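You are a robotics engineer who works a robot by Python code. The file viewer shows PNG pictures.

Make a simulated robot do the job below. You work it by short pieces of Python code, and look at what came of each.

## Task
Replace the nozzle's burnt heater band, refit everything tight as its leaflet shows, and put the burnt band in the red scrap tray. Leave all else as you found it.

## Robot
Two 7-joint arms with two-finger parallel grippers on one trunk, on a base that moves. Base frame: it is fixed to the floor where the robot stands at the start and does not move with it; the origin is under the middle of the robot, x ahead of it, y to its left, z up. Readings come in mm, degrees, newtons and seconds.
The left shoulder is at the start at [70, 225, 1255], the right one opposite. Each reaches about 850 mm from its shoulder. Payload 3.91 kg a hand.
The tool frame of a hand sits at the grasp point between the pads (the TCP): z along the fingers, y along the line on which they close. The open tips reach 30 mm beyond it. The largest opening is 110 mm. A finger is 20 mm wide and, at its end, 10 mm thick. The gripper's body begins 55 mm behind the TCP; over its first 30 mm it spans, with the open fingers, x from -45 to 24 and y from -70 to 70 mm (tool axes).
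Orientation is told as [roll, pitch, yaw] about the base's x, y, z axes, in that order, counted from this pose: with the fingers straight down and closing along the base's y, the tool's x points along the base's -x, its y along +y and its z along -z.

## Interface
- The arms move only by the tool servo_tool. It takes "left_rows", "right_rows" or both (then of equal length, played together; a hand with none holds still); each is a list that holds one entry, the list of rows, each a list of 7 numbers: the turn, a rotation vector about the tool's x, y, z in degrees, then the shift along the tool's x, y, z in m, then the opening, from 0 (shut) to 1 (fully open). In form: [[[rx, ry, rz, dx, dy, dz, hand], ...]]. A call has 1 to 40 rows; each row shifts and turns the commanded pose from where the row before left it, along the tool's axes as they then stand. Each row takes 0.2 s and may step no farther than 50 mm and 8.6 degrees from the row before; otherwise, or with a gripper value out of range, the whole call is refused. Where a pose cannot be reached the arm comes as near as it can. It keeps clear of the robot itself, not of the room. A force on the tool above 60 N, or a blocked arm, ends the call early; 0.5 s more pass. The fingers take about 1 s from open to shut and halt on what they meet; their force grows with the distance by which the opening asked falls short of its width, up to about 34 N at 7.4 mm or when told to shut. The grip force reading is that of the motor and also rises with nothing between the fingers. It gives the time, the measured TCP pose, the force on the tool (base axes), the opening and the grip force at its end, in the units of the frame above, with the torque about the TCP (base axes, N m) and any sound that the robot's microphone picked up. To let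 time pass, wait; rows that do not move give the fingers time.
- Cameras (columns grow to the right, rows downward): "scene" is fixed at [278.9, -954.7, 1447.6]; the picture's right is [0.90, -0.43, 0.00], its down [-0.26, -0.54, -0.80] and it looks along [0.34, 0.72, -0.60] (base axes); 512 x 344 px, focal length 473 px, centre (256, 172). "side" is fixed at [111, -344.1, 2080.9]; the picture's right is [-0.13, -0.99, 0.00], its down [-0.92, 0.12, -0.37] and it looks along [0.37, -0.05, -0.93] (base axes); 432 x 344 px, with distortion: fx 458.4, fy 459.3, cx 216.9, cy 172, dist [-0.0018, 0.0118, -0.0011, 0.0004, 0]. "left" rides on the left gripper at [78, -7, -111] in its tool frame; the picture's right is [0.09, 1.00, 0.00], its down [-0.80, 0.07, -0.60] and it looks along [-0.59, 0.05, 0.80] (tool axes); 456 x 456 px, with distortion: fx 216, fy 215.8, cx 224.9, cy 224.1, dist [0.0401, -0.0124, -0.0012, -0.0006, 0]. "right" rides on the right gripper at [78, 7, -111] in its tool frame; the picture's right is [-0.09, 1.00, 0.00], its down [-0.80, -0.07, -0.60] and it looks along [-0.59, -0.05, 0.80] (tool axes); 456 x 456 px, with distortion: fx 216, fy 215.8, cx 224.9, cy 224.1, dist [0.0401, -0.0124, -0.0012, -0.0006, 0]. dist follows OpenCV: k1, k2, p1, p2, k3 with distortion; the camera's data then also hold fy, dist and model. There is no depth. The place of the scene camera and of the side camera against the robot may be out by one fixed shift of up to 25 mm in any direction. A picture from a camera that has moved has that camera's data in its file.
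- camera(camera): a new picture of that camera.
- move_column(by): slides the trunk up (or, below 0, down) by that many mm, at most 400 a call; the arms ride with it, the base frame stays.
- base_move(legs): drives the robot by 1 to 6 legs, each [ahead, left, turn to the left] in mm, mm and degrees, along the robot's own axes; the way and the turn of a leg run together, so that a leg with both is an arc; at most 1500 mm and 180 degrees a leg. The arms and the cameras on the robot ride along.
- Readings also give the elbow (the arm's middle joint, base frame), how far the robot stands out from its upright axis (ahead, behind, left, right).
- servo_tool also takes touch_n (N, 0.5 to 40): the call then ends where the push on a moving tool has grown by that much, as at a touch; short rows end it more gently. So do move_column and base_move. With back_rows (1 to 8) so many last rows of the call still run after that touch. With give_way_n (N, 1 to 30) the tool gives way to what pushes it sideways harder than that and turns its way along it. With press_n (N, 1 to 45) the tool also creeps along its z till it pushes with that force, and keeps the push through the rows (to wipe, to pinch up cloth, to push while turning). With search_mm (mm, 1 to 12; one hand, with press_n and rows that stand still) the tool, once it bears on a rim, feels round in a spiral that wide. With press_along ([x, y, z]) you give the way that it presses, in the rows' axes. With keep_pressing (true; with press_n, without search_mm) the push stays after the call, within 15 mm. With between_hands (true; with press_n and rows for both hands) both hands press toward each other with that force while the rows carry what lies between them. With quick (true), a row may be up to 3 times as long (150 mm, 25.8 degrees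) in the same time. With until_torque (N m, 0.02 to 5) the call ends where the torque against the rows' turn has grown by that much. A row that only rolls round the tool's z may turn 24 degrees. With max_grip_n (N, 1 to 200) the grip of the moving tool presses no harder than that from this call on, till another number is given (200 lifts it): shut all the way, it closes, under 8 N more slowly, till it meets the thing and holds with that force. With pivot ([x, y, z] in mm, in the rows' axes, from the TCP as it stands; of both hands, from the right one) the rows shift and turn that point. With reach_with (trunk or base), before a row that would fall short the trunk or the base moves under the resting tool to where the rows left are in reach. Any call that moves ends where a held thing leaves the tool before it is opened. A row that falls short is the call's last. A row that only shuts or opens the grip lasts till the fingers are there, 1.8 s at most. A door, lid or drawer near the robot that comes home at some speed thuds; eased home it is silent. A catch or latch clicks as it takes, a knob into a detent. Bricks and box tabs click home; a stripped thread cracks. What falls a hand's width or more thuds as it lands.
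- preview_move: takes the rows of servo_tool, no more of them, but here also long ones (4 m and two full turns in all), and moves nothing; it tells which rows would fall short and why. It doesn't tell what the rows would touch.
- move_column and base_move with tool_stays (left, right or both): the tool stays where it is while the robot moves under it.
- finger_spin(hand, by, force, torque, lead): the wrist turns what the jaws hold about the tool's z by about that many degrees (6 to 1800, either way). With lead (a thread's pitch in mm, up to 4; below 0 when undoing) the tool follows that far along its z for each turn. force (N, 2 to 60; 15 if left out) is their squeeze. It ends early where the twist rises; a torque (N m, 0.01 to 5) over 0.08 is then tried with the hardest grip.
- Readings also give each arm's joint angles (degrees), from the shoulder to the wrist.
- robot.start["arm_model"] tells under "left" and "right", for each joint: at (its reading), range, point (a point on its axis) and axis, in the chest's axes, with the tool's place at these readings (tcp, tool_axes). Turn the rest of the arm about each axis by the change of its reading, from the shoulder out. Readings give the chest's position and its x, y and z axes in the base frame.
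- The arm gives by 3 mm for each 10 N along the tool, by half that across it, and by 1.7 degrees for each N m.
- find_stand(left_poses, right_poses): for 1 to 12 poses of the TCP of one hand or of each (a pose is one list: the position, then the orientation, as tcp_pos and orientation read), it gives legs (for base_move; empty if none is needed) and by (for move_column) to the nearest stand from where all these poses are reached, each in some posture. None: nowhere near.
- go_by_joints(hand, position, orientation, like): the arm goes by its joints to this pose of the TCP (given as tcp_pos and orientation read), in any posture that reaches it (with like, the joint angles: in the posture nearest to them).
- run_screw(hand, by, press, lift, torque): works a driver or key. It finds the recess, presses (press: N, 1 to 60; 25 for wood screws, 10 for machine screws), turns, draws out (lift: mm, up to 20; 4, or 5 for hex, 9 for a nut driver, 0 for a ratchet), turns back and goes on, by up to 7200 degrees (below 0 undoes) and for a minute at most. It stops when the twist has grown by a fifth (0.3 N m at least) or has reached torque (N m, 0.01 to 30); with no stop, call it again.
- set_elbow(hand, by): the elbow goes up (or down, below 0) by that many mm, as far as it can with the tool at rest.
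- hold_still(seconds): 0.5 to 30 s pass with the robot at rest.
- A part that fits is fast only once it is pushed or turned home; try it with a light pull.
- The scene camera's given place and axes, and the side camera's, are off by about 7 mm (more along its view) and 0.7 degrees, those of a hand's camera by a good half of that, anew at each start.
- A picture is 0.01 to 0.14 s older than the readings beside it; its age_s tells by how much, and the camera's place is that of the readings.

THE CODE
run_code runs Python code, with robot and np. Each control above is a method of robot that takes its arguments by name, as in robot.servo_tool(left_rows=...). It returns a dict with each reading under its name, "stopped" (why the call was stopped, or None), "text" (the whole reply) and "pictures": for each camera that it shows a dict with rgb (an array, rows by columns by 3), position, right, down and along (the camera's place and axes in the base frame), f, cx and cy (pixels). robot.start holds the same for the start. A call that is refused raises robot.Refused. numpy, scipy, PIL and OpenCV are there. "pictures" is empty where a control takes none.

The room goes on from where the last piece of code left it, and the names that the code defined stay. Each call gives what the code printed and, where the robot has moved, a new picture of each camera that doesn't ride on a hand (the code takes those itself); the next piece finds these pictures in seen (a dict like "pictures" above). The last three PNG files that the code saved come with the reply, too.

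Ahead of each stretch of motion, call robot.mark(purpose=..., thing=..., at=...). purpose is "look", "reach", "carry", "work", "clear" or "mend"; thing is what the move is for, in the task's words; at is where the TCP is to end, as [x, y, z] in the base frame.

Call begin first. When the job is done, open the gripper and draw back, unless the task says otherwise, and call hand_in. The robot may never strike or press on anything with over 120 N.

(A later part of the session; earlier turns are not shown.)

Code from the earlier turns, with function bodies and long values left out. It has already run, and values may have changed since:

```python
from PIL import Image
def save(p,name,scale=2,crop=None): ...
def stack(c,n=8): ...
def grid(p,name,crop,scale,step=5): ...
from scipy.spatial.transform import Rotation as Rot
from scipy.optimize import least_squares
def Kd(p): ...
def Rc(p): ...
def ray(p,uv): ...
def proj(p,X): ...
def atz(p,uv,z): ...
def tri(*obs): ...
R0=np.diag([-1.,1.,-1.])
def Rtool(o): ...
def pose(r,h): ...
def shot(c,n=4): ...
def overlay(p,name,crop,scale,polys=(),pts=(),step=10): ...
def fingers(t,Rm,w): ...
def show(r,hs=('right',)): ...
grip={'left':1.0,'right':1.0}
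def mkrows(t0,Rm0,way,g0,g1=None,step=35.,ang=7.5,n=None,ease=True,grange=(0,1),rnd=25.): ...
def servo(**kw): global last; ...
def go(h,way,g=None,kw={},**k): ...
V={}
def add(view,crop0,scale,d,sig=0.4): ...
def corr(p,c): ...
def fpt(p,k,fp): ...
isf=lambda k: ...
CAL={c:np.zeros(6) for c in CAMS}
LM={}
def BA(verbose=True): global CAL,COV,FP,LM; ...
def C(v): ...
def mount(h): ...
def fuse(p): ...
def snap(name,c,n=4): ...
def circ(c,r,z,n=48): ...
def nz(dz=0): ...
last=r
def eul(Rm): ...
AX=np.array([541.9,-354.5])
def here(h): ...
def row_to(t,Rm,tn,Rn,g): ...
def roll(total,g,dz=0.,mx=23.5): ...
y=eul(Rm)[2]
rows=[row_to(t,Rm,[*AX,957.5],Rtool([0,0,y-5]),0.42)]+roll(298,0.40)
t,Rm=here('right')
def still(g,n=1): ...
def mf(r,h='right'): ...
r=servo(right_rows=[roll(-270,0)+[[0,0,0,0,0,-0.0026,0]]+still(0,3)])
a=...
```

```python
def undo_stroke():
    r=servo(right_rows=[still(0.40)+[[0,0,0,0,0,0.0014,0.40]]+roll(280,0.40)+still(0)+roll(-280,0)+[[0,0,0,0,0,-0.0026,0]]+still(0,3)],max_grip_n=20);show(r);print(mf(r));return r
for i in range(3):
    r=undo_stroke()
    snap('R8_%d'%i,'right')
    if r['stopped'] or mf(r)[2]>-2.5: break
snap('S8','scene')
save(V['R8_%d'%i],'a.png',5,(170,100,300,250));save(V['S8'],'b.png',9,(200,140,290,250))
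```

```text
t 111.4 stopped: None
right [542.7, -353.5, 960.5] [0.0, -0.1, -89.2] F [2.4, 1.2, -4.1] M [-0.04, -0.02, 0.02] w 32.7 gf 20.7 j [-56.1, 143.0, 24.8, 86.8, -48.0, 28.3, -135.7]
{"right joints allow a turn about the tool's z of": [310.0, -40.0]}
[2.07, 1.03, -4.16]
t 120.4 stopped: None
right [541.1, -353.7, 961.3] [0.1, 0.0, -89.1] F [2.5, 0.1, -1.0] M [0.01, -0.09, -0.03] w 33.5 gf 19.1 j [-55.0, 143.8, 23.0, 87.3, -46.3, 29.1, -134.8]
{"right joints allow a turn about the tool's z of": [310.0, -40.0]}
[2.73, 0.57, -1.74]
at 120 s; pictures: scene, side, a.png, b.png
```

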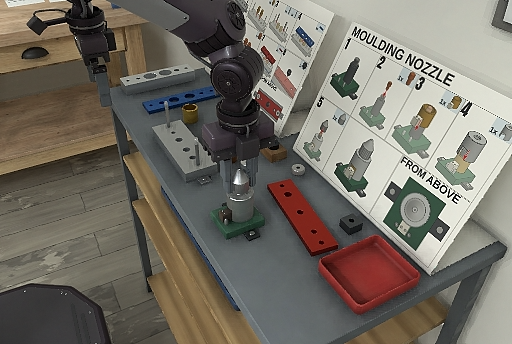

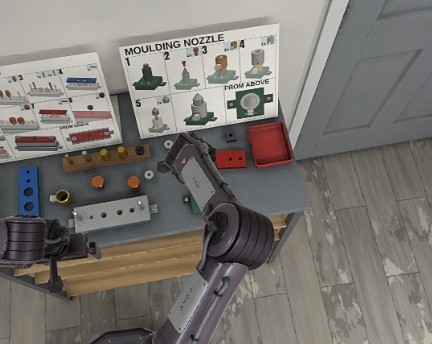

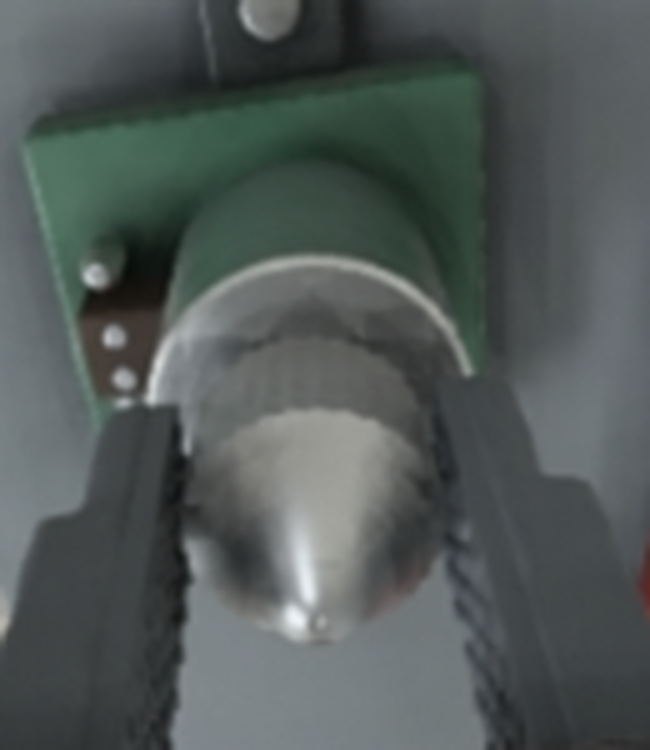

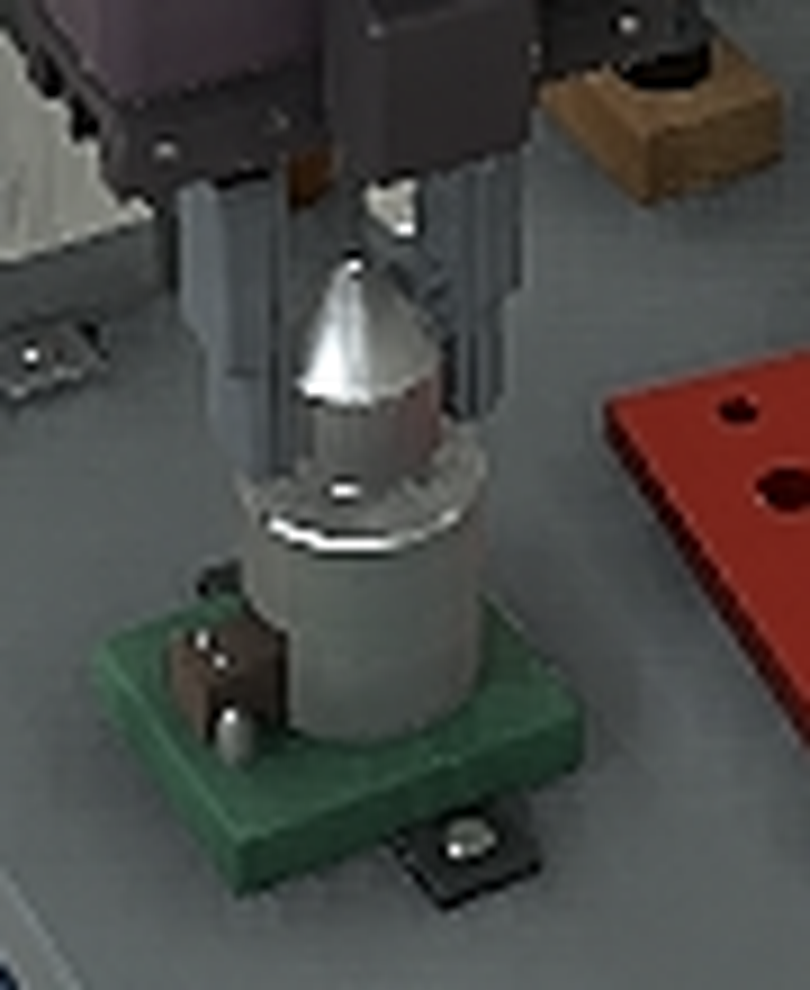

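```python
t,Rm=here('right');print(t);tip_free=(t.copy(),Rm.copy())
robot.mark(purpose='carry',thing="nozzle's tip",at=[t[0],t[1],t[2]+36])
d=Rm.T@np.array([0.4,0.1,2])/1000
r=servo(right_rows=[[[0,0,0,*map(float,d),0]]+[[0,0,0,0,0,-0.003,0]]*2+[[0,0,0,0,0,-0.0047,0]]*6],touch_n=5);show(r)
snap('R9','right');snap('S9','scene')
save(V['R9'],'a.png',5,(170,100,300,250));save(V['S9'],'b.png',9,(200,130,290,250))
```

```text
[ 541.96 -354.19  961.57]
t 122.7 stopped: None
right [540.5, -354.4, 998.2] [0.0, 0.1, -89.3] F [-0.2, 0.2, -1.7] M [0.03, 0.0, 0.0] w 33.5 gf 19.4 j [-51.3, 142.4, 25.6, 87.6, -52.7, 30.9, -137.5]
{"right joints allow a turn about the tool's z of": [320.0, -40.0]}
at 123 s; pictures: scene, side, a.png, b.png
```

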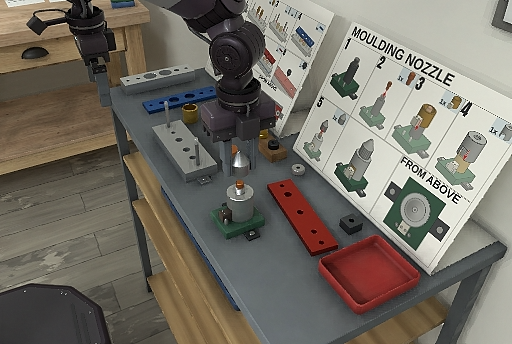

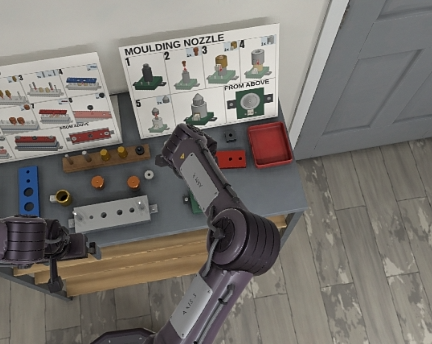

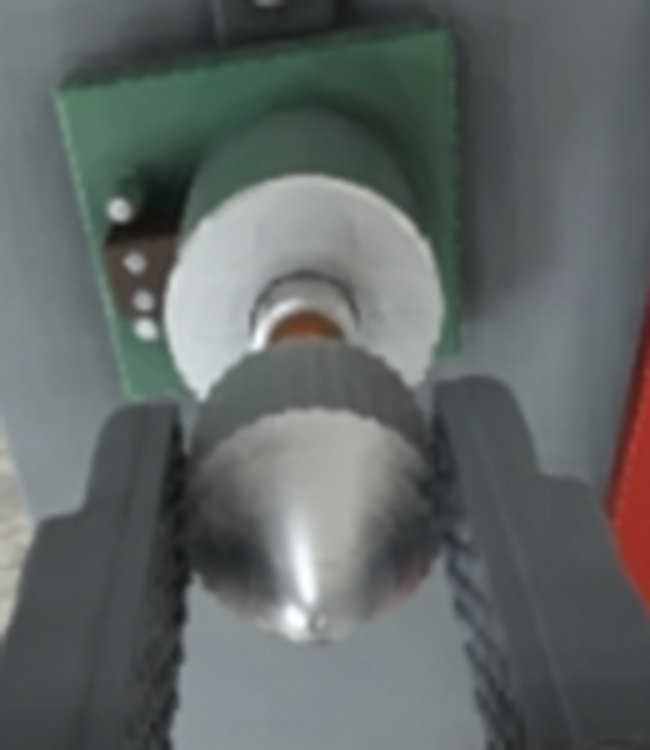

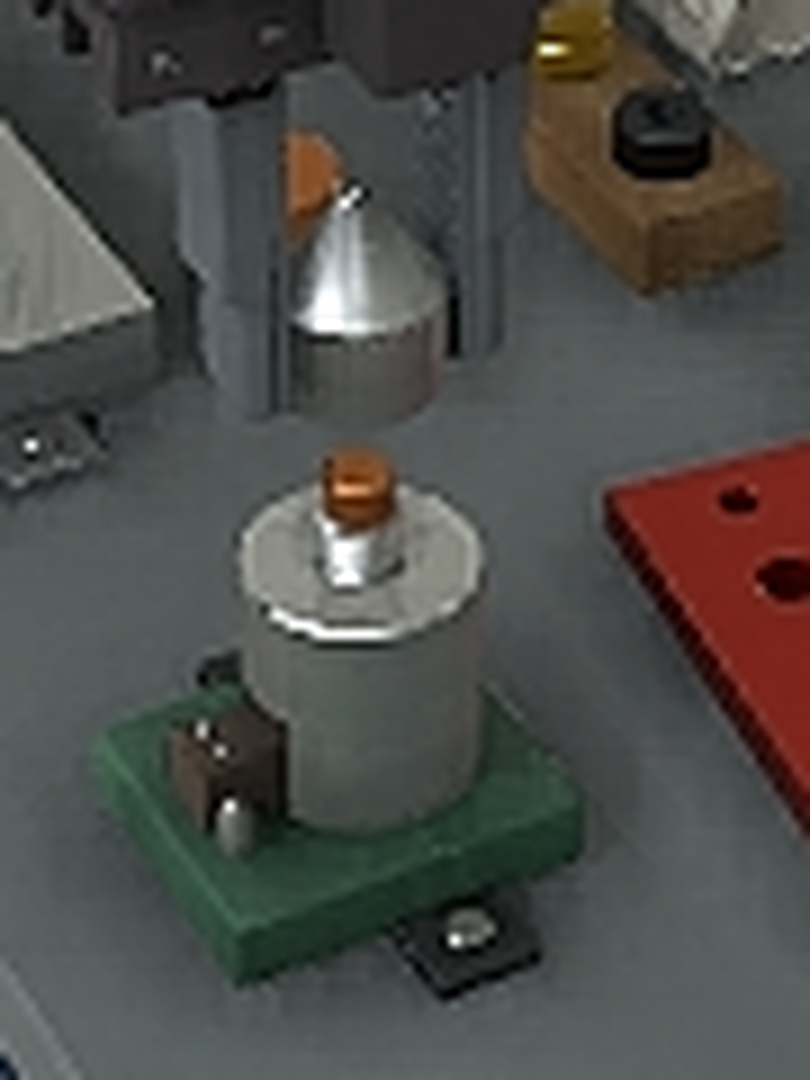

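```python
Sc,Dc=C('S0'),C('D0')
print('table corner',atz(C('R1'),(58,151.5),851.5),'front edge',atz(C('R1'),(200,128),851.5),atz(C('R1'),(400,93),851.5))
print('tray rim',[tri((Sc,a),(Dc,b)) for a,b in [((319.5,261),(256,166)),((358,305.5),(291,160)),((418.5,274),(283,122)),((375,236),(248,128))]])
print('leaflet',tri((Sc,(293.5,148.5)),(Dc,(141,138))),tri((Sc,(352.5,21.5)),(Dc,(118.5,46.5))),tri((Sc,(430.5,275)),(Dc,(277.5,116))))
print('insert',tri((C('S9'),(239.3,182)),(C('R9'),(231,170))))
print('table z from base corner',tri((Sc,(225.8,239.3)),(C('R1'),(241.8,154))),tri((Sc,(249,240.5)),(C('R2'),(182.2,146.5))))
print(LM['band'],atz(Dc,(49.7,197.5),874),atz(Dc,(49.7,194.6),874),atz(Dc,(49.9,200.5),874))
```

```text
table corner [ 474.55 -639.98  851.5 ] front edge [ 460.06 -441.98  851.5 ] [ 444.98 -201.33  851.5 ]
tray rim [(array([ 610.97, -519.56,  867.35]), array([1.79, 1.79])), (array([ 615.22, -622.32,  870.35]), array([1.22, 1.22])), (array([ 734.22, -618.84,  878.67]), array([0.04, 0.04])), (array([ 731.05, -513.81,  869.99]), array([0.56, 0.56]))]
leaflet (array([ 747.65, -193.81,  851.64]), array([0.46, 0.46])) (array([ 873.59, -186.11, 1123.09]), array([0.44, 0.44])) (array([ 772.16, -612.63,  849.81]), array([0.87, 0.87]))
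insert (array([ 542.88, -351.66,  938.58]), array([0.48, 0.48]))
table z from base corner (array([ 498.75, -389.19,  849.25]), array([0.48, 0.48])) (array([ 533.83, -410.85,  850.11]), array([0.42, 0.42]))
[580.56  30.41 885.05] [583.06  67.96 874.  ] [591.67  68.05 874.  ] [574.13  67.31 874.  ]
at 123 s; pictures: none, as the robot has not moved
```

```python
TIPXY=np.array([545.,-560.])
robot.mark(purpose='carry',thing="nozzle's tip",at=[*TIPXY,885])
go('right',[([543,-420,1002],None),([*TIPXY,960],None),([*TIPXY,895],None)],step=35,rnd=25)
r=servo(right_rows=[[[0,0,0,0,0,0.002,0]]*9],touch_n=2.5);show(r)
t,Rm=here('right');print(t);tip_down=(t.copy(),Rm.copy())
snap('R10','right');save(V['R10'],'a.png',3,(100,80,360,270))
```

```text
t 125.2 stopped: None
right [546.5, -559.6, 930.7] [0.2, -0.2, -89.3] F [-0.1, -0.7, -1.3] M [0.02, -0.02, -0.01] w 33.5 gf 19.2 j [-64.8, 144.9, -8.5, 60.5, -9.3, 49.1, -133.3]
{'right hand out of reach, approached as far as the arm can': 'row 9 (row 9: joint 1, 2 at its end (1 is at the shoulder); short by 24.0 mm and 0.0 degrees)', "right joints allow a turn about the tool's z of": [310.0, -40.0]}
t 126.1 stopped: None
right [544.8, -560.2, 926.8] [0.2, -0.3, -89.2] F [-0.2, 0.3, -2.4] M [0.02, 0.01, 0.02] w 33.5 gf 19.4 j [-65.1, 146.5, -12.0, 61.4, -3.2, 48.5, -128.6]
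{'right hand out of reach, approached as far as the arm can': 'row 3 (row 3: joint 1, 2 at its end (1 is at the shoulder); short by 4.0 mm and 0.0 degrees)', "right joints allow a turn about the tool's z of": [310.0, -40.0]}
[ 545.13 -559.3   927.44]
at 126 s; pictures: scene, side, a.png
```

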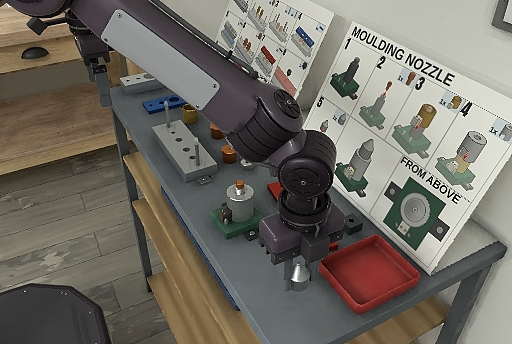

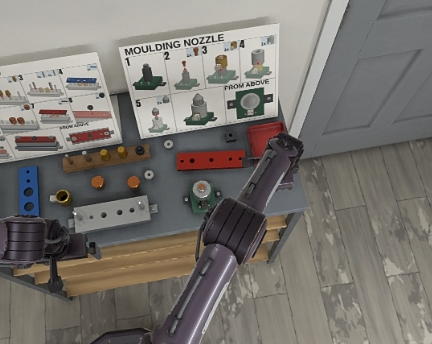

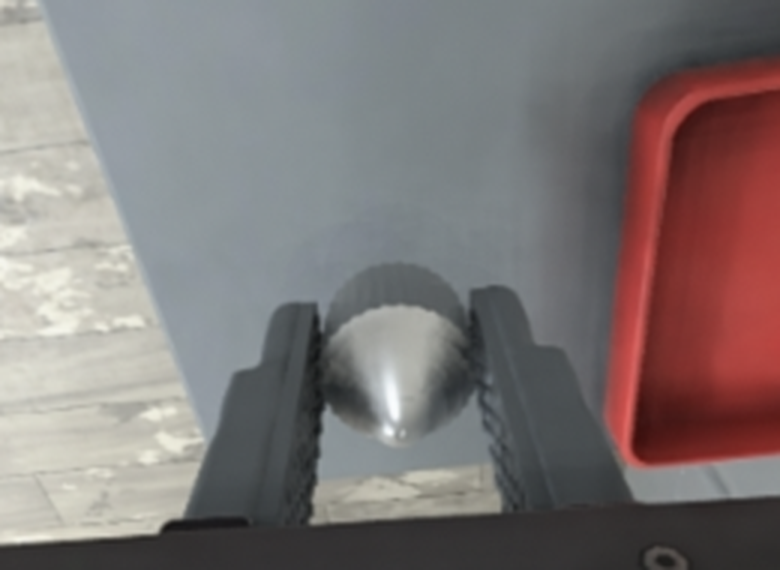

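```python
print(last['right_elbow'],last['stands out'],last['chest position'])
print(robot.preview_move(right_rows=[[[0,0,0,0,0,0.043,0]]])['text'])
poses=[[542,-354.5,900,0,0,-176.4],[542,-354.5,1020,0,0,-176.4],[545,-560,884,0,0,-89],[540,-470,895,0,0,-176.4],[665,-563,895,0,0,120],[665,-563,950,0,0,120],[581,31,888,0,0,87],[581,31,990,0,0,87],[542,-354.5,955,0,0,0]]
r=robot.find_stand(right_poses=poses);print(r['text'])
r=robot.find_stand(right_poses=poses[:4]+poses[6:]);print(r['text'])
print('base front',atz(C('L0'),(235,48),250),atz(C('L0'),(235,48),200),atz(C('L0'),(235,48),300), tri((C('S0'),(31,284)),(C('L0'),(215,45))))
```

```text
[301.6, -396.6, 1342.2] [600.0, 265.0, 312.0, 610.0] [5.8, -3.5, 1254.3]
right hand would fall short: row 1 (row 1: joint 1 at its end (1 is at the shoulder); short by 41.0 mm and 0.0 degrees; another posture of the arm reaches the last pose; with reach_with the robot looks for a place from which the rows are in reach)
legs: [[75.0, -150.0, 0.0], [0.0, 0.0, 30.0]]
by: 0.0
legs: [[75.0, 0.0, 0.0]]
by: -100.0
base front [257.79  -7.35 250.  ] [255.84  -5.73 200.  ] [259.74  -8.97 300.  ] (array([197.51, -68.08, 575.03]), array([72.71, 72.71]))
at 126 s; pictures: scene, side
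```

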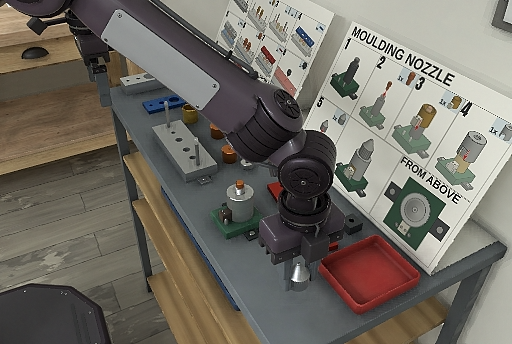

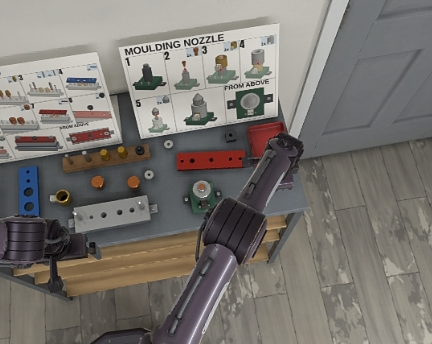

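```python
AM=robot.start['arm_model']
def fk(h,q,chest):
    m=AM[h];Rm=np.eye(3);t=np.zeros(3);pts=[]
    for i in range(7):
        p=np.array(m['point'][i]);a=np.array(m['axis'][i]);a=a/np.linalg.norm(a)
        pts.append(Rm@p+t+chest)
        Ri=Rot.from_rotvec(a*np.radians(q[i]-m['at'][i])).as_matrix()
        t=t+Rm@(p-Ri@p);Rm=Rm@Ri
    return Rm@np.array(m['tcp'])+t+chest,Rm@np.array(m['tool_axes']).T,np.array(pts)
ch=np.array(last['chest position'])
print(fk('right',last['right_joint angles'],ch)[0],last['right_tcp_pos'])
def ik(h,pos,yaw,chest,q0,j3=None):
    rg=np.array(AM[h]['range']);Rt=Rtool([0,0,yaw]);mid=rg.mean(1);hw=(rg[:,1]-rg[:,0])/2
    def f(q):
        t,Rm,_=fk(h,q,chest)
        return np.r_[t-pos,Rot.from_matrix(Rm.T@Rt).as_rotvec(degrees=True)*3,0.5*((q-mid)/hw)**4]
    s=least_squares(f,np.clip(q0,rg[:,0]+1,rg[:,1]-1),bounds=(rg[:,0],rg[:,1]));q=s.x
    return q,np.abs(s.fun[:6]).max(),np.minimum(q-rg[:,0],rg[:,1]-q).min(),fk(h,q,chest)[2]
PP=[([542,-354.5,895],183.6),([542,-354.5,1020],183.6),([542,-354.5,955],0),([545,-560,884],270),([540,-470,895],183.6),([668,-566,895],120),([581,31,888],87),([581,31,990],87)]
for dx,dy,dz in[(90,0,0),(90,-30,-60),(100,-40,-90),(100,-60,-40)]:
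    print(dx,dy,dz)
    for p,y in PP:
        q,e,mg,pts=ik('right',np.array(p,float),y,ch+[dx,dy,dz],np.array([-10,110,0,90,-50,20,125-y]))
        print('  ',p,y,q.round(),round(e,1),round(mg),pts[3].round())
```

```text
[ 543.11 -557.86  934.11] [544.8, -560.2, 926.8]
90 0 0
   [542, -354.5, 895] 183.6 [-57. 133.  21. 102. -44.  13. -47.] 0.0 9 [ 346. -441. 1354.]
   [542, -354.5, 1020] 183.6 [-37. 130.  22. 108. -60.  23. -49.] 0.0 17 [ 293. -452. 1403.]
   [542, -354.5, 955] 0 [-48. 129.  24. 106. -54.  16. 135.] 0.0 18 [ 317. -455. 1372.]
   [545, -560, 884] 270 [ -58.  132.   -4.   77.  -23.   33. -148.] 0.0 8 [ 343. -448. 1345.]
   [540, -470, 895] 183.6 [-53. 126.  10.  91. -41.  20. -63.] 0.0 13 [ 317. -465. 1349.]
   [668, -566, 895] 120 [-66. 143.  -4.  63. -10.  38.  16.] 20.6 0 [ 387. -408. 1335.]
   [581, 31, 888] 87 [-66. 147.  46. 115. -28.   3.  81.] 82.7 0 [ 404. -377. 1349.]
   [581, 31, 990] 87 [-66. 147.  61. 112. -44.   9.  84.] 69.6 0 [ 404. -374. 1354.]
90 -30 -60
   [542, -354.5, 895] 183.6 [-49. 132.  26. 108. -53.  16. -44.] 0.0 15 [ 330. -473. 1317.]
   [542, -354.5, 1020] 183.6 [-30. 133.  26. 110. -65.  30. -46.] 0.0 14 [ 283. -468. 1370.]
   [542, -354.5, 955] 0 [-41. 130.  28. 110. -61.  21. 139.] 0.0 17 [ 306. -478. 1337.]
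   [545, -560, 884] 270 [ -44.  131.   -4.   86.  -35.   32. -151.] 0.0 16 [ 314. -481. 1324.]
   [540, -470, 895] 183.6 [-42. 125.  12.  98. -52.  20. -62.] 0.0 22 [ 293. -499. 1313.]
   [668, -566, 895] 120 [-66. 147.  -2.  56. -17.  52.  15.] 2.3 0 [ 399. -420. 1280.]
   [581, 31, 888] 87 [-66. 147.  55. 114. -34.   6.  84.] 81.8 0 [ 404. -405. 1292.]
   [581, 31, 990] 87 [-66. 147.  70. 112. -49.  12.  87.] 77.7 0 [ 403. -403. 1297.]
100 -40 -90
   [542, -354.5, 895] 183.6 [-44. 131.  27. 112. -57.  17. -42.] 0.0 16 [ 325. -486. 1300.]
   [542, -354.5, 1020] 183.6 [-25. 135.  26. 112. -67.  34. -45.] 0.0 12 [ 279. -473. 1355.]
   [542, -354.5, 955] 0 [-35. 131.  28. 113. -64.  24. 140.] 0.0 16 [ 302. -487. 1321.]
   [545, -560, 884] 270 [ -36.  131.   -5.   90.  -41.   32. -153.] 0.0 16 [ 302. -494. 1311.]
   [540, -470, 895] 183.6 [-35. 124.  11. 102. -56.  21. -61.] 0.0 23 [ 286. -511. 1296.]
   [668, -566, 895] 120 [-63. 143.  11.  56. -43.  49.  -4.] 0.0 3 [ 395. -445. 1257.]
   [581, 31, 888] 87 [-66. 147.  59. 115. -38.   7.  87.] 82.9 0 [ 414. -415. 1263.]
   [581, 31, 990] 87 [-66. 147.  75. 112. -52.  14.  89.] 80.0 0 [ 413. -413. 1268.]
100 -60 -40
   [542, -354.5, 895] 183.6 [-54. 134.  29. 110. -51.  12. -38.] 0.0 12 [ 355. -494. 1330.]
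   [542, -354.5, 1020] 183.6 [-34. 133.  30. 114. -64.  26. -40.] 0.0 14 [ 305. -498. 1382.]
   [542, -354.5, 955] 0 [-45. 131.  32. 113. -59.  18. 144.] 0.0 16 [ 329. -504. 1349.]
   [545, -560, 884] 270 [ -45.  130.   -1.   91.  -37.   26. -149.] 0.0 17 [ 320. -517. 1337.]
   [540, -470, 895] 183.6 [-45. 125.  14. 103. -50.  16. -56.] 0.0 21 [ 311. -527. 1328.]
   [668, -566, 895] 120 [-66. 147.   2.  61. -22.  47.  14.] 0.1 0 [ 410. -448. 1301.]
   [581, 31, 888] 87 [-66. 147.  53. 117. -29.   4.  85.] 101.3 0 [ 414. -436. 1311.]
   [581, 31, 990] 87 [-66. 147.  67. 114. -43.  10.  89.] 88.1 0 [ 413. -434. 1316.]
at 126 s; pictures: none, as the robot has not moved
```

```python
PR=[([542,-354.5,895],183.6),([542,-354.5,1020],183.6),([542,-354.5,955],0),([545,-560,884],270),([668,-566,895],150)]
PL=[([581,31,888],87),([581,31,990],87),([542,-354.5,990],183.6),([542,-354.5,900],183.6)]
for dx,dy,dz in[(85,-150,0),(85,-150,-80),(85,-180,-80),(85,-130,-120)]:
    print(dx,dy,dz)
    for p,y in PR:
        q,e,mg,pts=ik('right',np.array(p,float),y,ch+[dx,dy,dz],np.array([-40,130,20,90,-50,20,125-y]))
        print('  R',p,y,q.round(),round(e,1),round(mg),pts[3].round())
    for p,y in PL:
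        q,e,mg,pts=ik('left',np.array(p,float),y,ch+[dx,dy,dz],np.array([114,8,-105,108,-71,19,-200+y]))
        print('  L',p,y,q.round(),round(e,1),round(mg),pts[3].round())
```

```text
85 -150 0
  R [542, -354.5, 895] 183.6 [-66. 147.  37. 106. -47.   9. -26.] 2.2 0 [ 399. -529. 1347.]
  R [542, -354.5, 1020] 183.6 [-52. 142.  46. 111. -62.  21. -27.] 0.0 5 [ 357. -550. 1397.]
  R [542, -354.5, 955] 0 [-62. 143.  45. 109. -58.  13. 156.] 0.0 4 [ 380. -547. 1361.]
  R [545, -560, 884] 270 [ -57.  133.   14.   95.  -38.   18. -139.] 0.0 9 [ 340. -593. 1353.]
  R [668, -566, 895] 150 [-66. 147.  13.  73. -27.  33. -12.] 9.6 0 [ 396. -535. 1342.]
  L [581, 31, 888] 87 [  96.   34. -119.   92.  -65.    4. -126.] 0.0 19 [ 413.  230. 1273.]
  L [581, 31, 990] 87 [ 115.   34. -125.   99.  -67.   17. -121.] 0.0 17 [ 395.  230. 1352.]
  L [542, -354.5, 990] 183.6 [ 93. -23. -95.  51. -83.   5. -12.] 13.1 0 [ 425.  -61. 1266.]
  L [542, -354.5, 900] 183.6 [ 75. -23. -87.  44. -80. -15. -22.] 14.7 0 [ 416.  -61. 1187.]
85 -150 -80
  R [542, -354.5, 895] 183.6 [-58. 143.  44. 110. -58.  16. -27.] 0.0 4 [ 373. -546. 1296.]
  R [542, -354.5, 1020] 183.6 [-41. 143.  47. 111. -68.  32. -29.] 0.0 4 [ 328. -546. 1354.]
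  R [542, -354.5, 955] 0 [-51. 141.  48. 111. -65.  22. 156.] 0.0 6 [ 353. -553. 1318.]
  R [545, -560, 884] 270 [ -43.  130.   14.  100.  -50.   22. -142.] 0.0 17 [ 302. -604. 1306.]
  R [668, -566, 895] 150 [-64. 144.  27.  66. -53.  37. -29.] 0.0 2 [ 388. -543. 1269.]
  L [581, 31, 888] 87 [ 111.   35. -123.   98.  -67.   14. -121.] 0.0 17 [ 400.  231. 1255.]
  L [581, 31, 990] 87 [ 128.   32. -128.  101.  -69.   28. -120.] 0.0 15 [ 369.  221. 1327.]
  L [542, -354.5, 990] 183.6 [ 109.  -23. -100.   55.  -81.   24.   -7.] 13.7 0 [ 412.  -61. 1257.]
  L [542, -354.5, 900] 183.6 [ 91. -23. -94.  50. -83.   3. -13.] 13.1 0 [ 425.  -61. 1177.]
85 -180 -80
  R [542, -354.5, 895] 183.6 [-61. 146.  48. 109. -60.  15. -23.] 0.0 1 [ 387. -560. 1291.]
  R [542, -354.5, 1020] 183.6 [-44. 145.  52. 110. -69.  31. -25.] 0.0 2 [ 343. -562. 1351.]
  R [542, -354.5, 955] 0 [-54. 144.  52. 110. -66.  22. 160.] 0.0 3 [ 368. -568. 1314.]
  R [545, -560, 884] 270 [ -44.  130.   18.  103.  -51.   20. -138.] 0.0 17 [ 309. -630. 1305.]
  R [668, -566, 895] 150 [-64. 145.  31.  69. -55.  35. -26.] 0.0 2 [ 390. -569. 1271.]
  L [581, 31, 888] 87 [ 111.   39. -124.   99.  -68.   13. -126.] 0.0 16 [ 388.  220. 1252.]
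  L [581, 31, 990] 87 [ 129.   36. -130.  101.  -70.   27. -124.] 0.0 14 [ 359.  210. 1323.]
  L [542, -354.5, 990] 183.6 [ 110.  -23. -103.   54.  -84.   27.  -10.] 1.7 0 [ 411.  -91. 1262.]
  L [542, -354.5, 900] 183.6 [ 93. -23. -99.  50. -84.   9. -13.] 1.1 0 [ 425.  -91. 1188.]
85 -130 -120
  R [542, -354.5, 895] 183.6 [-50. 140.  42. 111. -61.  20. -30.] 0.0 7 [ 349. -539. 1276.]
  R [542, -354.5, 1020] 183.6 [-34. 142.  43. 109. -70.  38. -33.] 0.0 5 [ 304. -527. 1333.]
  R [542, -354.5, 955] 0 [-43. 139.  45. 111. -68.  28. 152.] 0.0 8 [ 329. -540. 1299.]
  R [545, -560, 884] 270 [ -35.  130.   10.   99.  -53.   27. -146.] 0.0 17 [ 284. -584. 1284.]
  R [668, -566, 895] 150 [-60. 144.  26.  64. -57.  41. -34.] 0.0 3 [ 380. -524. 1245.]
  L [581, 31, 888] 87 [ 117.   31. -125.  100.  -67.   20. -118.] 0.0 17 [ 397.  235. 1247.]
  L [581, 31, 990] 87 [ 134.   28. -129.  100.  -69.   35. -118.] 0.0 15 [ 361.  221. 1315.]
  L [542, -354.5, 990] 183.6 [ 119.  -23. -106.   58.  -71.   36.   -0.] 23.0 0 [ 394.  -40. 1260.]
  L [542, -354.5, 900] 183.6 [ 98. -23. -96.  53. -80.  11.  -9.] 21.3 0 [ 422.  -41. 1171.]
at 126 s; pictures: none, as the robot has not moved
```

```python
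import time
def rod(a,th):
    K=np.array([[0,-a[2],a[1]],[a[2],0,-a[0]],[-a[1],a[0],0]]);return np.eye(3)+np.sin(th)*K+(1-np.cos(th))*K@K
MD={h:dict(p=np.array(AM[h]['point']),a=np.array(AM[h]['axis'])/np.linalg.norm(AM[h]['axis'],axis=1)[:,None],at=np.array(AM[h]['at']),rg=np.array(AM[h]['range']),tcp=np.array(AM[h]['tcp']),ax=np.array(AM[h]['tool_axes']).T) for h in AM}
def fkj(h,q):
    m=MD[h];Rm=np.eye(3);t=np.zeros(3);P_=np.zeros((7,3));A_=np.zeros((7,3))
    for i in range(7):
        p=m['p'][i];P_[i]=Rm@p+t;A_[i]=Rm@m['a'][i]
        Ri=rod(m['a'][i],np.radians(q[i]-m['at'][i]));t=t+Rm@(p-Ri@p);Rm=Rm@Ri
    x=Rm@m['tcp']+t
    return x,Rm@m['ax'],np.vstack([np.cross(A_,x-P_).T,200*A_.T])*np.pi/180,P_
def ik2(h,pos,yaw,stand,q0,it=60):
    dx,dy,hd,dz=stand;Rb=rod([0,0,1],np.radians(hd))
    pos=Rb.T@(np.array(pos,float)-[dx-0.5,dy-2.9,0])-[5.5,0,1252+dz];Rt=Rb.T@Rtool([0,0,yaw])
    rg=MD[h]['rg'];q=np.clip(np.array(q0,float),rg[:,0],rg[:,1])
    for k in range(it):
        x,Rm,J,P_=fkj(h,q);E=Rt@Rm.T
        e=np.r_[pos-x,200*0.5*np.array([E[2,1]-E[1,2],E[0,2]-E[2,0],E[1,0]-E[0,1]])]
        Jp=J.T@np.linalg.inv(J@J.T+0.05*np.eye(6))
        g=np.exp(-(q-rg[:,0])/12)-np.exp(-(rg[:,1]-q)/12)
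        dq=Jp@e+(np.eye(7)-Jp@J)@g*(25 if k<it-5 else 0)
        dq*=min(1,12/np.abs(dq).max());q=np.clip(q+dq,rg[:,0],rg[:,1])
    err=np.abs(e).max()
    return q,(np.minimum(q-rg[:,0],rg[:,1]-q).min() if err<0.5 else -err/5),Rb@(P_[3]+[5.5,0,1252+dz])+[dx,dy,0]
def score(st,PRr,PLl,v=False):
    m=[]
    for p,y in PRr:
        q,mg,el=ik2('right',p,y,st,[-30,125,20,90,-50,20,125-y+st[2]],30);m.append(mg)
        if v:print('  R',p,y,q.round(),round(mg),el.round())
    for p,y in PLl:
        q,mg,el=ik2('left',p,y,st,[114,8,-105,108,-71,19,-200+y-st[2]],30);m.append(mg)
        if v:print('  L',p,y,q.round(),round(mg),el.round())
    return min(m)
PRa=[([542,-354.5,895],183.6),([542,-354.5,1000],183.6),([545,-560,884],270),([668,-566,895],150)]
t0=time.time();res1=[];res2=[]
for dx in(90,):
  for dy in(-200,-120,-40,40):
    for hd in(-30,-15,0,15,30,45):
      for dz in(-60,-160):
        st=(dx,dy,hd,dz);a=score(st,PRa,[])
        if a<0: continue
        res1.append((round(min(a,score(st,[([581,31,888],87),([581,31,990],87)],[]))),st))
        res2.append((round(min(a,score(st,[],PL))),st))
print(time.time()-t0);print(sorted(res1)[::-1][:8]);print(sorted(res2)[::-1][:8])
```

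```text
7.079845190048218
[(10, (90, 40, 30, -60)), (2, (90, 40, 30, -160)), (2, (90, -120, 45, -60)), (0, (90, -40, 30, -60)), (0, (90, -40, 30, -160)), (-4, (90, 40, 15, -160)), (-4, (90, -200, 45, -60)), (-5, (90, 40, 15, -60))]
[(-15, (90, -120, 0, -160)), (-18, (90, -200, 15, -160)), (-20, (90, -120, 0, -60)), (-22, (90, -200, 15, -60)), (-29, (90, -120, 15, -160)), (-31, (90, -40, 0, -160)), (-33, (90, -200, 30, -160)), (-38, (90, -120, 15, -60))]
at 126 s; pictures: none, as the robot has not moved
```

```python
PRb=PRa+[([581,31,888],87),([581,31,990],87),([542,-354.5,955],0)]
res=[]
for dx in(60,90):
  for dy in(0,40,80):
    for hd in(25,32,40,48):
      for dz in(0,-50,-100):
        st=(dx,dy,hd,dz);res.append((round(score(st,PRb,[]),1),st))
print(sorted(res)[::-1][:25])
score(sorted(res)[-1][1],PRb,[],True)
for v,uvs in(('L0',[(174,0),(190,20),(213,46),(255,50),(300,25),(318,0)]),('R0',[(305,5),(315,20),(340,31),(390,24),(432,0)])):
    print([atz(C(v),u,250).round() for u in uvs])
print('shelf',tri((C('R0'),(180,159)),(C('R1'),(133,122))),tri((C('R0'),(201,114)),(C('R1'),(178,92))),tri((C('L0'),(288,109)),(C('R0'),(411,78))))
```

```text
[(np.float64(12.1), (60, 40, 32, -50)), (np.float64(10.6), (90, 80, 25, -100)), (np.float64(9.2), (90, 40, 32, -50)), (np.float64(9.1), (60, 0, 40, 0)), (np.float64(8.9), (60, 40, 40, 0)), (np.float64(8.8), (90, 80, 32, -50)), (np.float64(8.5), (60, 40, 32, -100)), (np.float64(8.1), (60, 0, 32, -100)), (np.float64(7.2), (90, 0, 32, -50)), (np.float64(6.6), (90, 40, 25, -100)), (np.float64(6.5), (60, 0, 32, -50)), (np.float64(6.4), (90, 0, 32, -100)), (np.float64(6.3), (90, 40, 32, 0)), (np.float64(5.8), (60, 0, 40, -50)), (np.float64(5.5), (60, 40, 25, -100)), (np.float64(5.4), (90, 40, 32, -100)), (np.float64(5.2), (90,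 0, 40, 0)), (np.float64(5.1), (90, 80, 32, -100)), (np.float64(5.1), (60, 40, 40, -50)), (np.float64(4.5), (60, 80, 32, -100)), (np.float64(4.4), (90, 40, 25, -50)), (np.float64(4.3), (90, 40, 40, 0)), (np.float64(3.4), (60, 40, 25, -50)), (np.float64(2.4), (60, 0, 40, -100)), (np.float64(2.3), (90, 0, 32, 0))]
  R [542, -354.5, 895] 183.6 [ 28. 125. -71. 110. -45.  17. -64.] 22 [ 318. -364. 1344.]
  R [542, -354.5, 1000] 183.6 [ 35. 134. -61. 112. -61.  27. -68.] 13 [ 268. -359. 1370.]
  R [545, -560, 884] 270 [  -6.  117.  -84.   73.    0.   44. -145.] 27 [ 396. -339. 1319.]
  R [668, -566, 895] 150 [-47. 105. -35.  38. -15.  61. -29.] 19 [ 443. -328. 1235.]
  R [581, 31, 888] 87 [-53. 135.  29. 112. -51.  12.  92.] 12 [ 504. -187. 1321.]
  R [581, 31, 990] 87 [-37. 133.  31. 115. -62.  24.  91.] 14 [ 471. -215. 1362.]
  R [542, -354.5, 955] 0 [ 34. 130. -67. 111. -56.  22. 117.] 17 [ 285. -365. 1356.]
[array([ 170., -194.,  250.]), array([ 207., -149.,  250.]), array([259., -77., 250.]), array([257.,  57., 250.]), array([188., 182., 250.]), array([133., 217., 250.])]
[array([ 196., -241.,  250.]), array([ 231., -206.,  250.]), array([ 264., -125.,  250.]), array([262.,  23., 250.]), array([219., 126., 250.])]
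shelf (array([ 484.33, -615.51,  629.45]), array([0.35, 0.35])) (array([ 484.33, -614.55,   52.96]), array([1.09, 1.09])) (array([428.38, 246.46, 101.96]), array([0.18, 0.18]))
at 126 s; pictures: none, as the robot has not moved
```

```python
robot.mark(purpose='carry',thing="nozzle's tip",at=[*TIPXY,885])
r=robot.base_move(legs=[[77,20,32]],tool_stays='right');last=r;show(r,('right','left'));print(r['robot x, y, heading'],r['right_elbow'],r['chest position'])
snap('R11','right');save(V['R11'],'a.png',3,(100,80,360,270))
```

```text
t 131.1 stopped: None
right [547.4, -557.7, 927.3] [0.2, -0.1, -89.2] F [0.6, 0.3, -1.7] M [0.03, 0.02, 0.02] w 33.5 gf 19.7 j [-16.3, 117.5, -85.4, 74.7, 16.7, 40.7, -135.3]
left [400.2, 212.6, 1030.6] [0.1, 0.1, 32.4] F [-0.4, -1.0, -0.4] M [-0.01, -0.01, 0.01] w 110.1 gf 0.0 j [114.5, 8.5, -105.5, 108.5, -71.1, 19.2, -170.1]
[68.2, 39.9, 32.1] [422.5, -324.6, 1371.4] [72.5, 39.0, 1253.9]
at 131 s; pictures: scene, side, a.png
```

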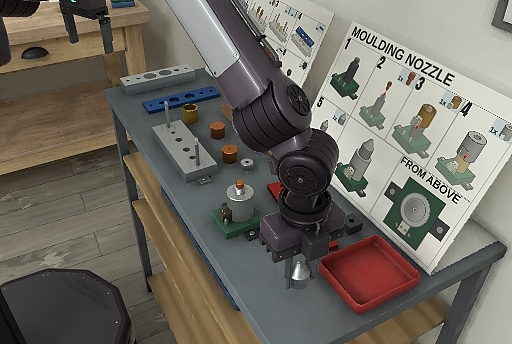

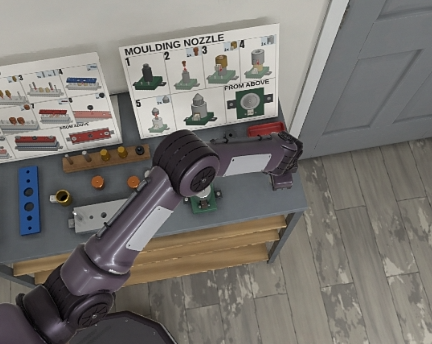

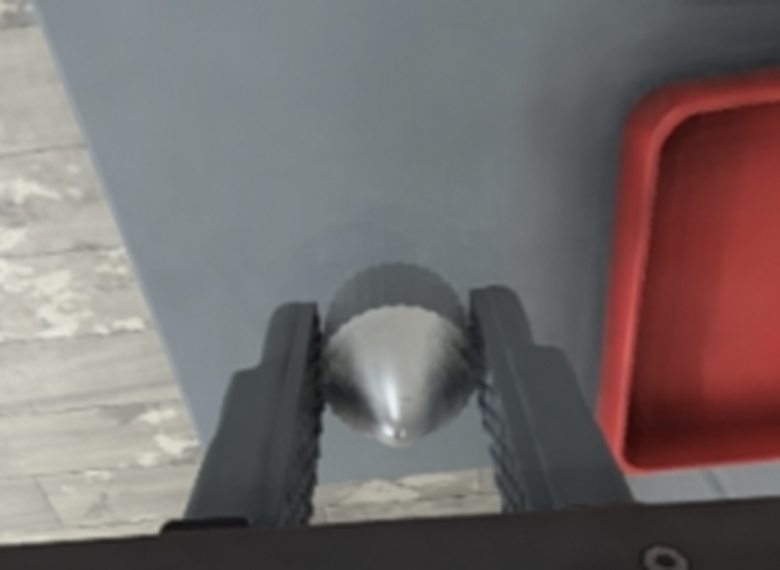

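```python
r=robot.move_column(by=-35);last=r;show(r)
rows=[[0,0,0,0,0,0.0015,0]]*10
print(robot.preview_move(right_rows=[rows])['text'])
r=servo(right_rows=[rows],touch_n=2.5);show(r)
t,Rm=here('right');print(t);tip_down=(t.copy(),Rm.copy())
snap('R12','right');save(V['R12'],'a.png',3,(100,80,360,270))
```

```text
t 132.2 stopped: None
right [546.5, -556.7, 895.0] [0.2, -0.1, -89.2] F [0.1, -0.1, -1.3] M [0.01, 0.0, 0.02] w 33.5 gf 19.8 j [-16.5, 117.3, -85.1, 74.6, 16.6, 40.6, -135.3]
every row is in reach
t 134.3 stopped: stopped in row 8 (right hand): the force on the tool changed by as much as was asked; the commanded pose now lies on the row's line, as far along as the tool got
right [546.6, -557.0, 884.8] [0.1, -0.1, -89.2] F [0.2, 1.3, -1.9] M [-0.01, 0.01, 0.02] w 33.5 gf 19.7 j [-17.1, 115.9, -84.3, 73.7, 16.1, 40.1, -135.5]
{"right joints allow a turn about the tool's z of": [360.0, -70.0], 'stopped in row 8 (right hand)': "the force on the tool changed by as much as was asked; the commanded pose now lies on the row's line, as far along as the tool got"}
[ 547.04 -556.76  884.9 ]
at 134 s; pictures: scene, side, a.png
```

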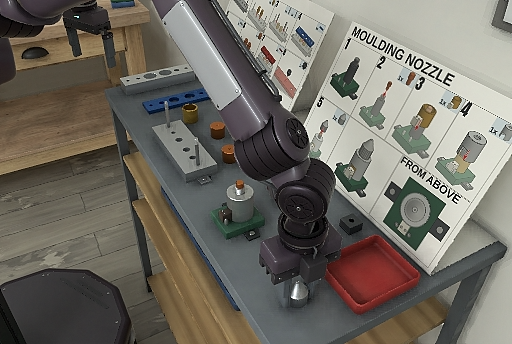

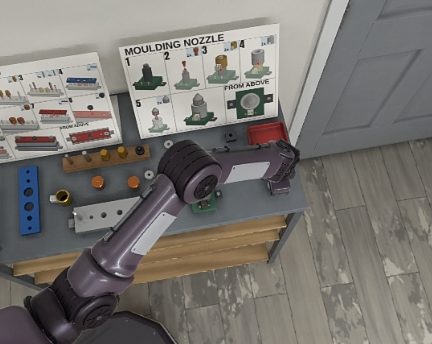

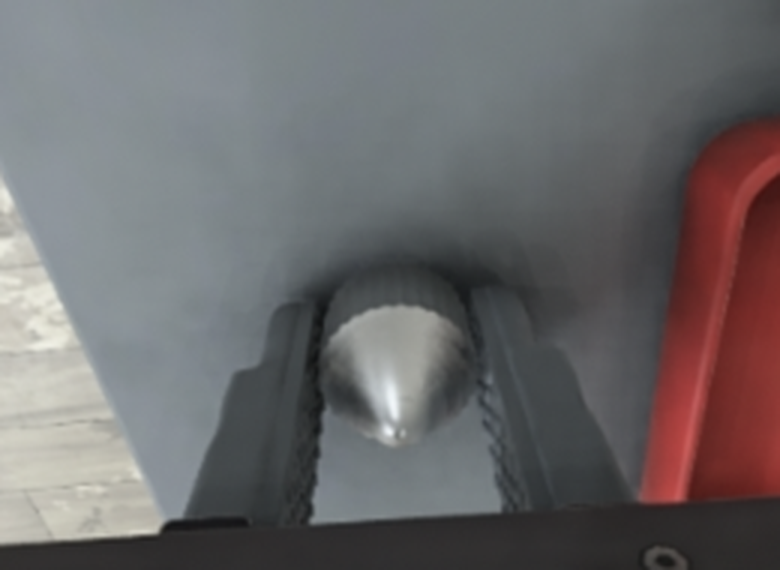

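```python
def go(h,way,g=None,kw={},pre=[],post=[],check=True,**k):
    t0,Rm0=here(h)
    g0=pre[-1][6] if pre else grip[h]
    rows=pre+mkrows(t0,Rm0,way,g0,g,**k)+post
    if check:
        tx=robot.preview_move(**{h+'_rows':[rows]})['text']
        if 'every row is in reach' not in tx: print('NOT MOVED',tx); return None
    r=servo(**{h+'_rows':[rows]},**kw); show(r,(h,)); return r
robot.mark(purpose='clear',thing="nozzle's tip",at=[547,-557,950])
r=servo(right_rows=[still(0.45)]);show(r)
snap('R13','right')
robot.mark(purpose='reach',thing="nozzle's cover",at=[*AX,912])
go('right',[([547,-557,945],None),([545,-490,990],235),([*AX,990],183.6)],g=0.62,step=35,rnd=25)
snap('R14','right');snap('S14','scene')
p=V['R14'];print(p['t'])
nzc=[circ(AX,24.3,865),circ(AX,24.3,920),circ(AX,8,920),circ(AX,7,940)]
overlay(C('R14'),'a.png',(150,90,320,265),6,nzc+fingers(p['t'],p['R'],p['w']),[LM['scL'],LM['scR']])
save(V['S14'],'b.png',5,(190,130,370,320))
```

```text
t 135.2 stopped: None
right [546.2, -556.5, 884.9] [0.1, -0.1, -89.2] F [-0.2, 0.0, 0.0] M [0.0, -0.03, -0.01] w 49.5 gf 0.1 j [-17.2, 115.9, -84.2, 73.7, 16.1, 40.1, -135.5]
{"right joints allow a turn about the tool's z of": [360.0, -70.0]}
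Traceback (most recent call last):
  File "code30", line 14, in <module>
    go('right',[([547,-557,945],None),([545,-490,990],235),([*AX,990],183.6)],g=0.62,step=35,rnd=25)
    ~~^^^^^^^^^^^^^^^^^^^^^^^^^^^^^^^^^^^^^^^^^^^^^^^^^^^^^^^^^^^^^^^^^^^^^^^^^^^^^^^^^^^^^^^^^^^^^^
  File "code30", line 7, in go
    tx=robot.preview_move(**{h+'_rows':[rows]})['text']
       ~~~~~~~~~~~~~~~~~~^^^^^^^^^^^^^^^^^^^^^^
Refused: the rows must be a list of 1 to 40 entries
at 135 s; pictures: scene, side
```

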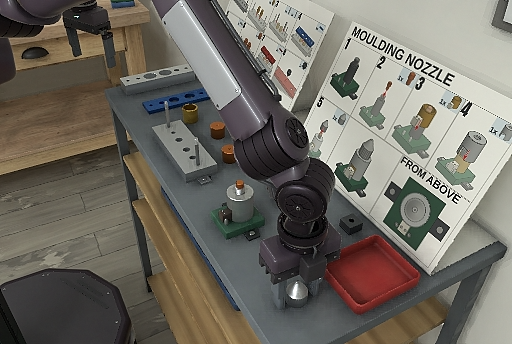

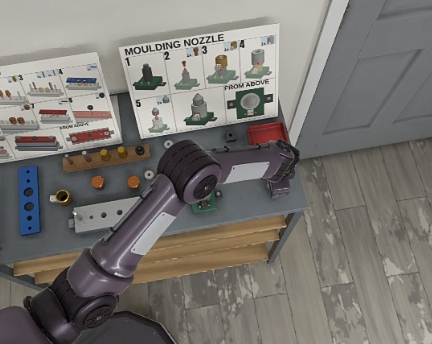

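```python
go('right',[([547,-557,945],270.8),([545,-490,990],235),([*AX,990],183.6)],g=0.62,step=35,rnd=25)
snap('R14','right');snap('S14','scene')
p=V['R14'];print(p['t'])
nzc=[circ(AX,24.3,865),circ(AX,24.3,920),circ(AX,8,920),circ(AX,7,940)]
overlay(C('R14'),'a.png',(150,90,320,265),6,nzc+fingers(p['t'],p['R'],p['w']),[LM['scL'],LM['scR']])
save(V['S14'],'b.png',5,(190,130,370,320))
```

```text
t 139.3 stopped: None
right [538.9, -354.3, 988.4] [-0.1, 0.2, -176.5] F [-0.4, -0.2, -0.4] M [-0.03, 0.03, 0.04] w 68.4 gf 0.0 j [11.3, 144.2, -66.1, 117.0, -28.1, 30.3, -55.4]
{"right joints allow a turn about the tool's z of": [240.0, -120.0]}
[ 540.34 -354.05  989.3 ]
at 139 s; pictures: scene, side, a.png, b.png
```

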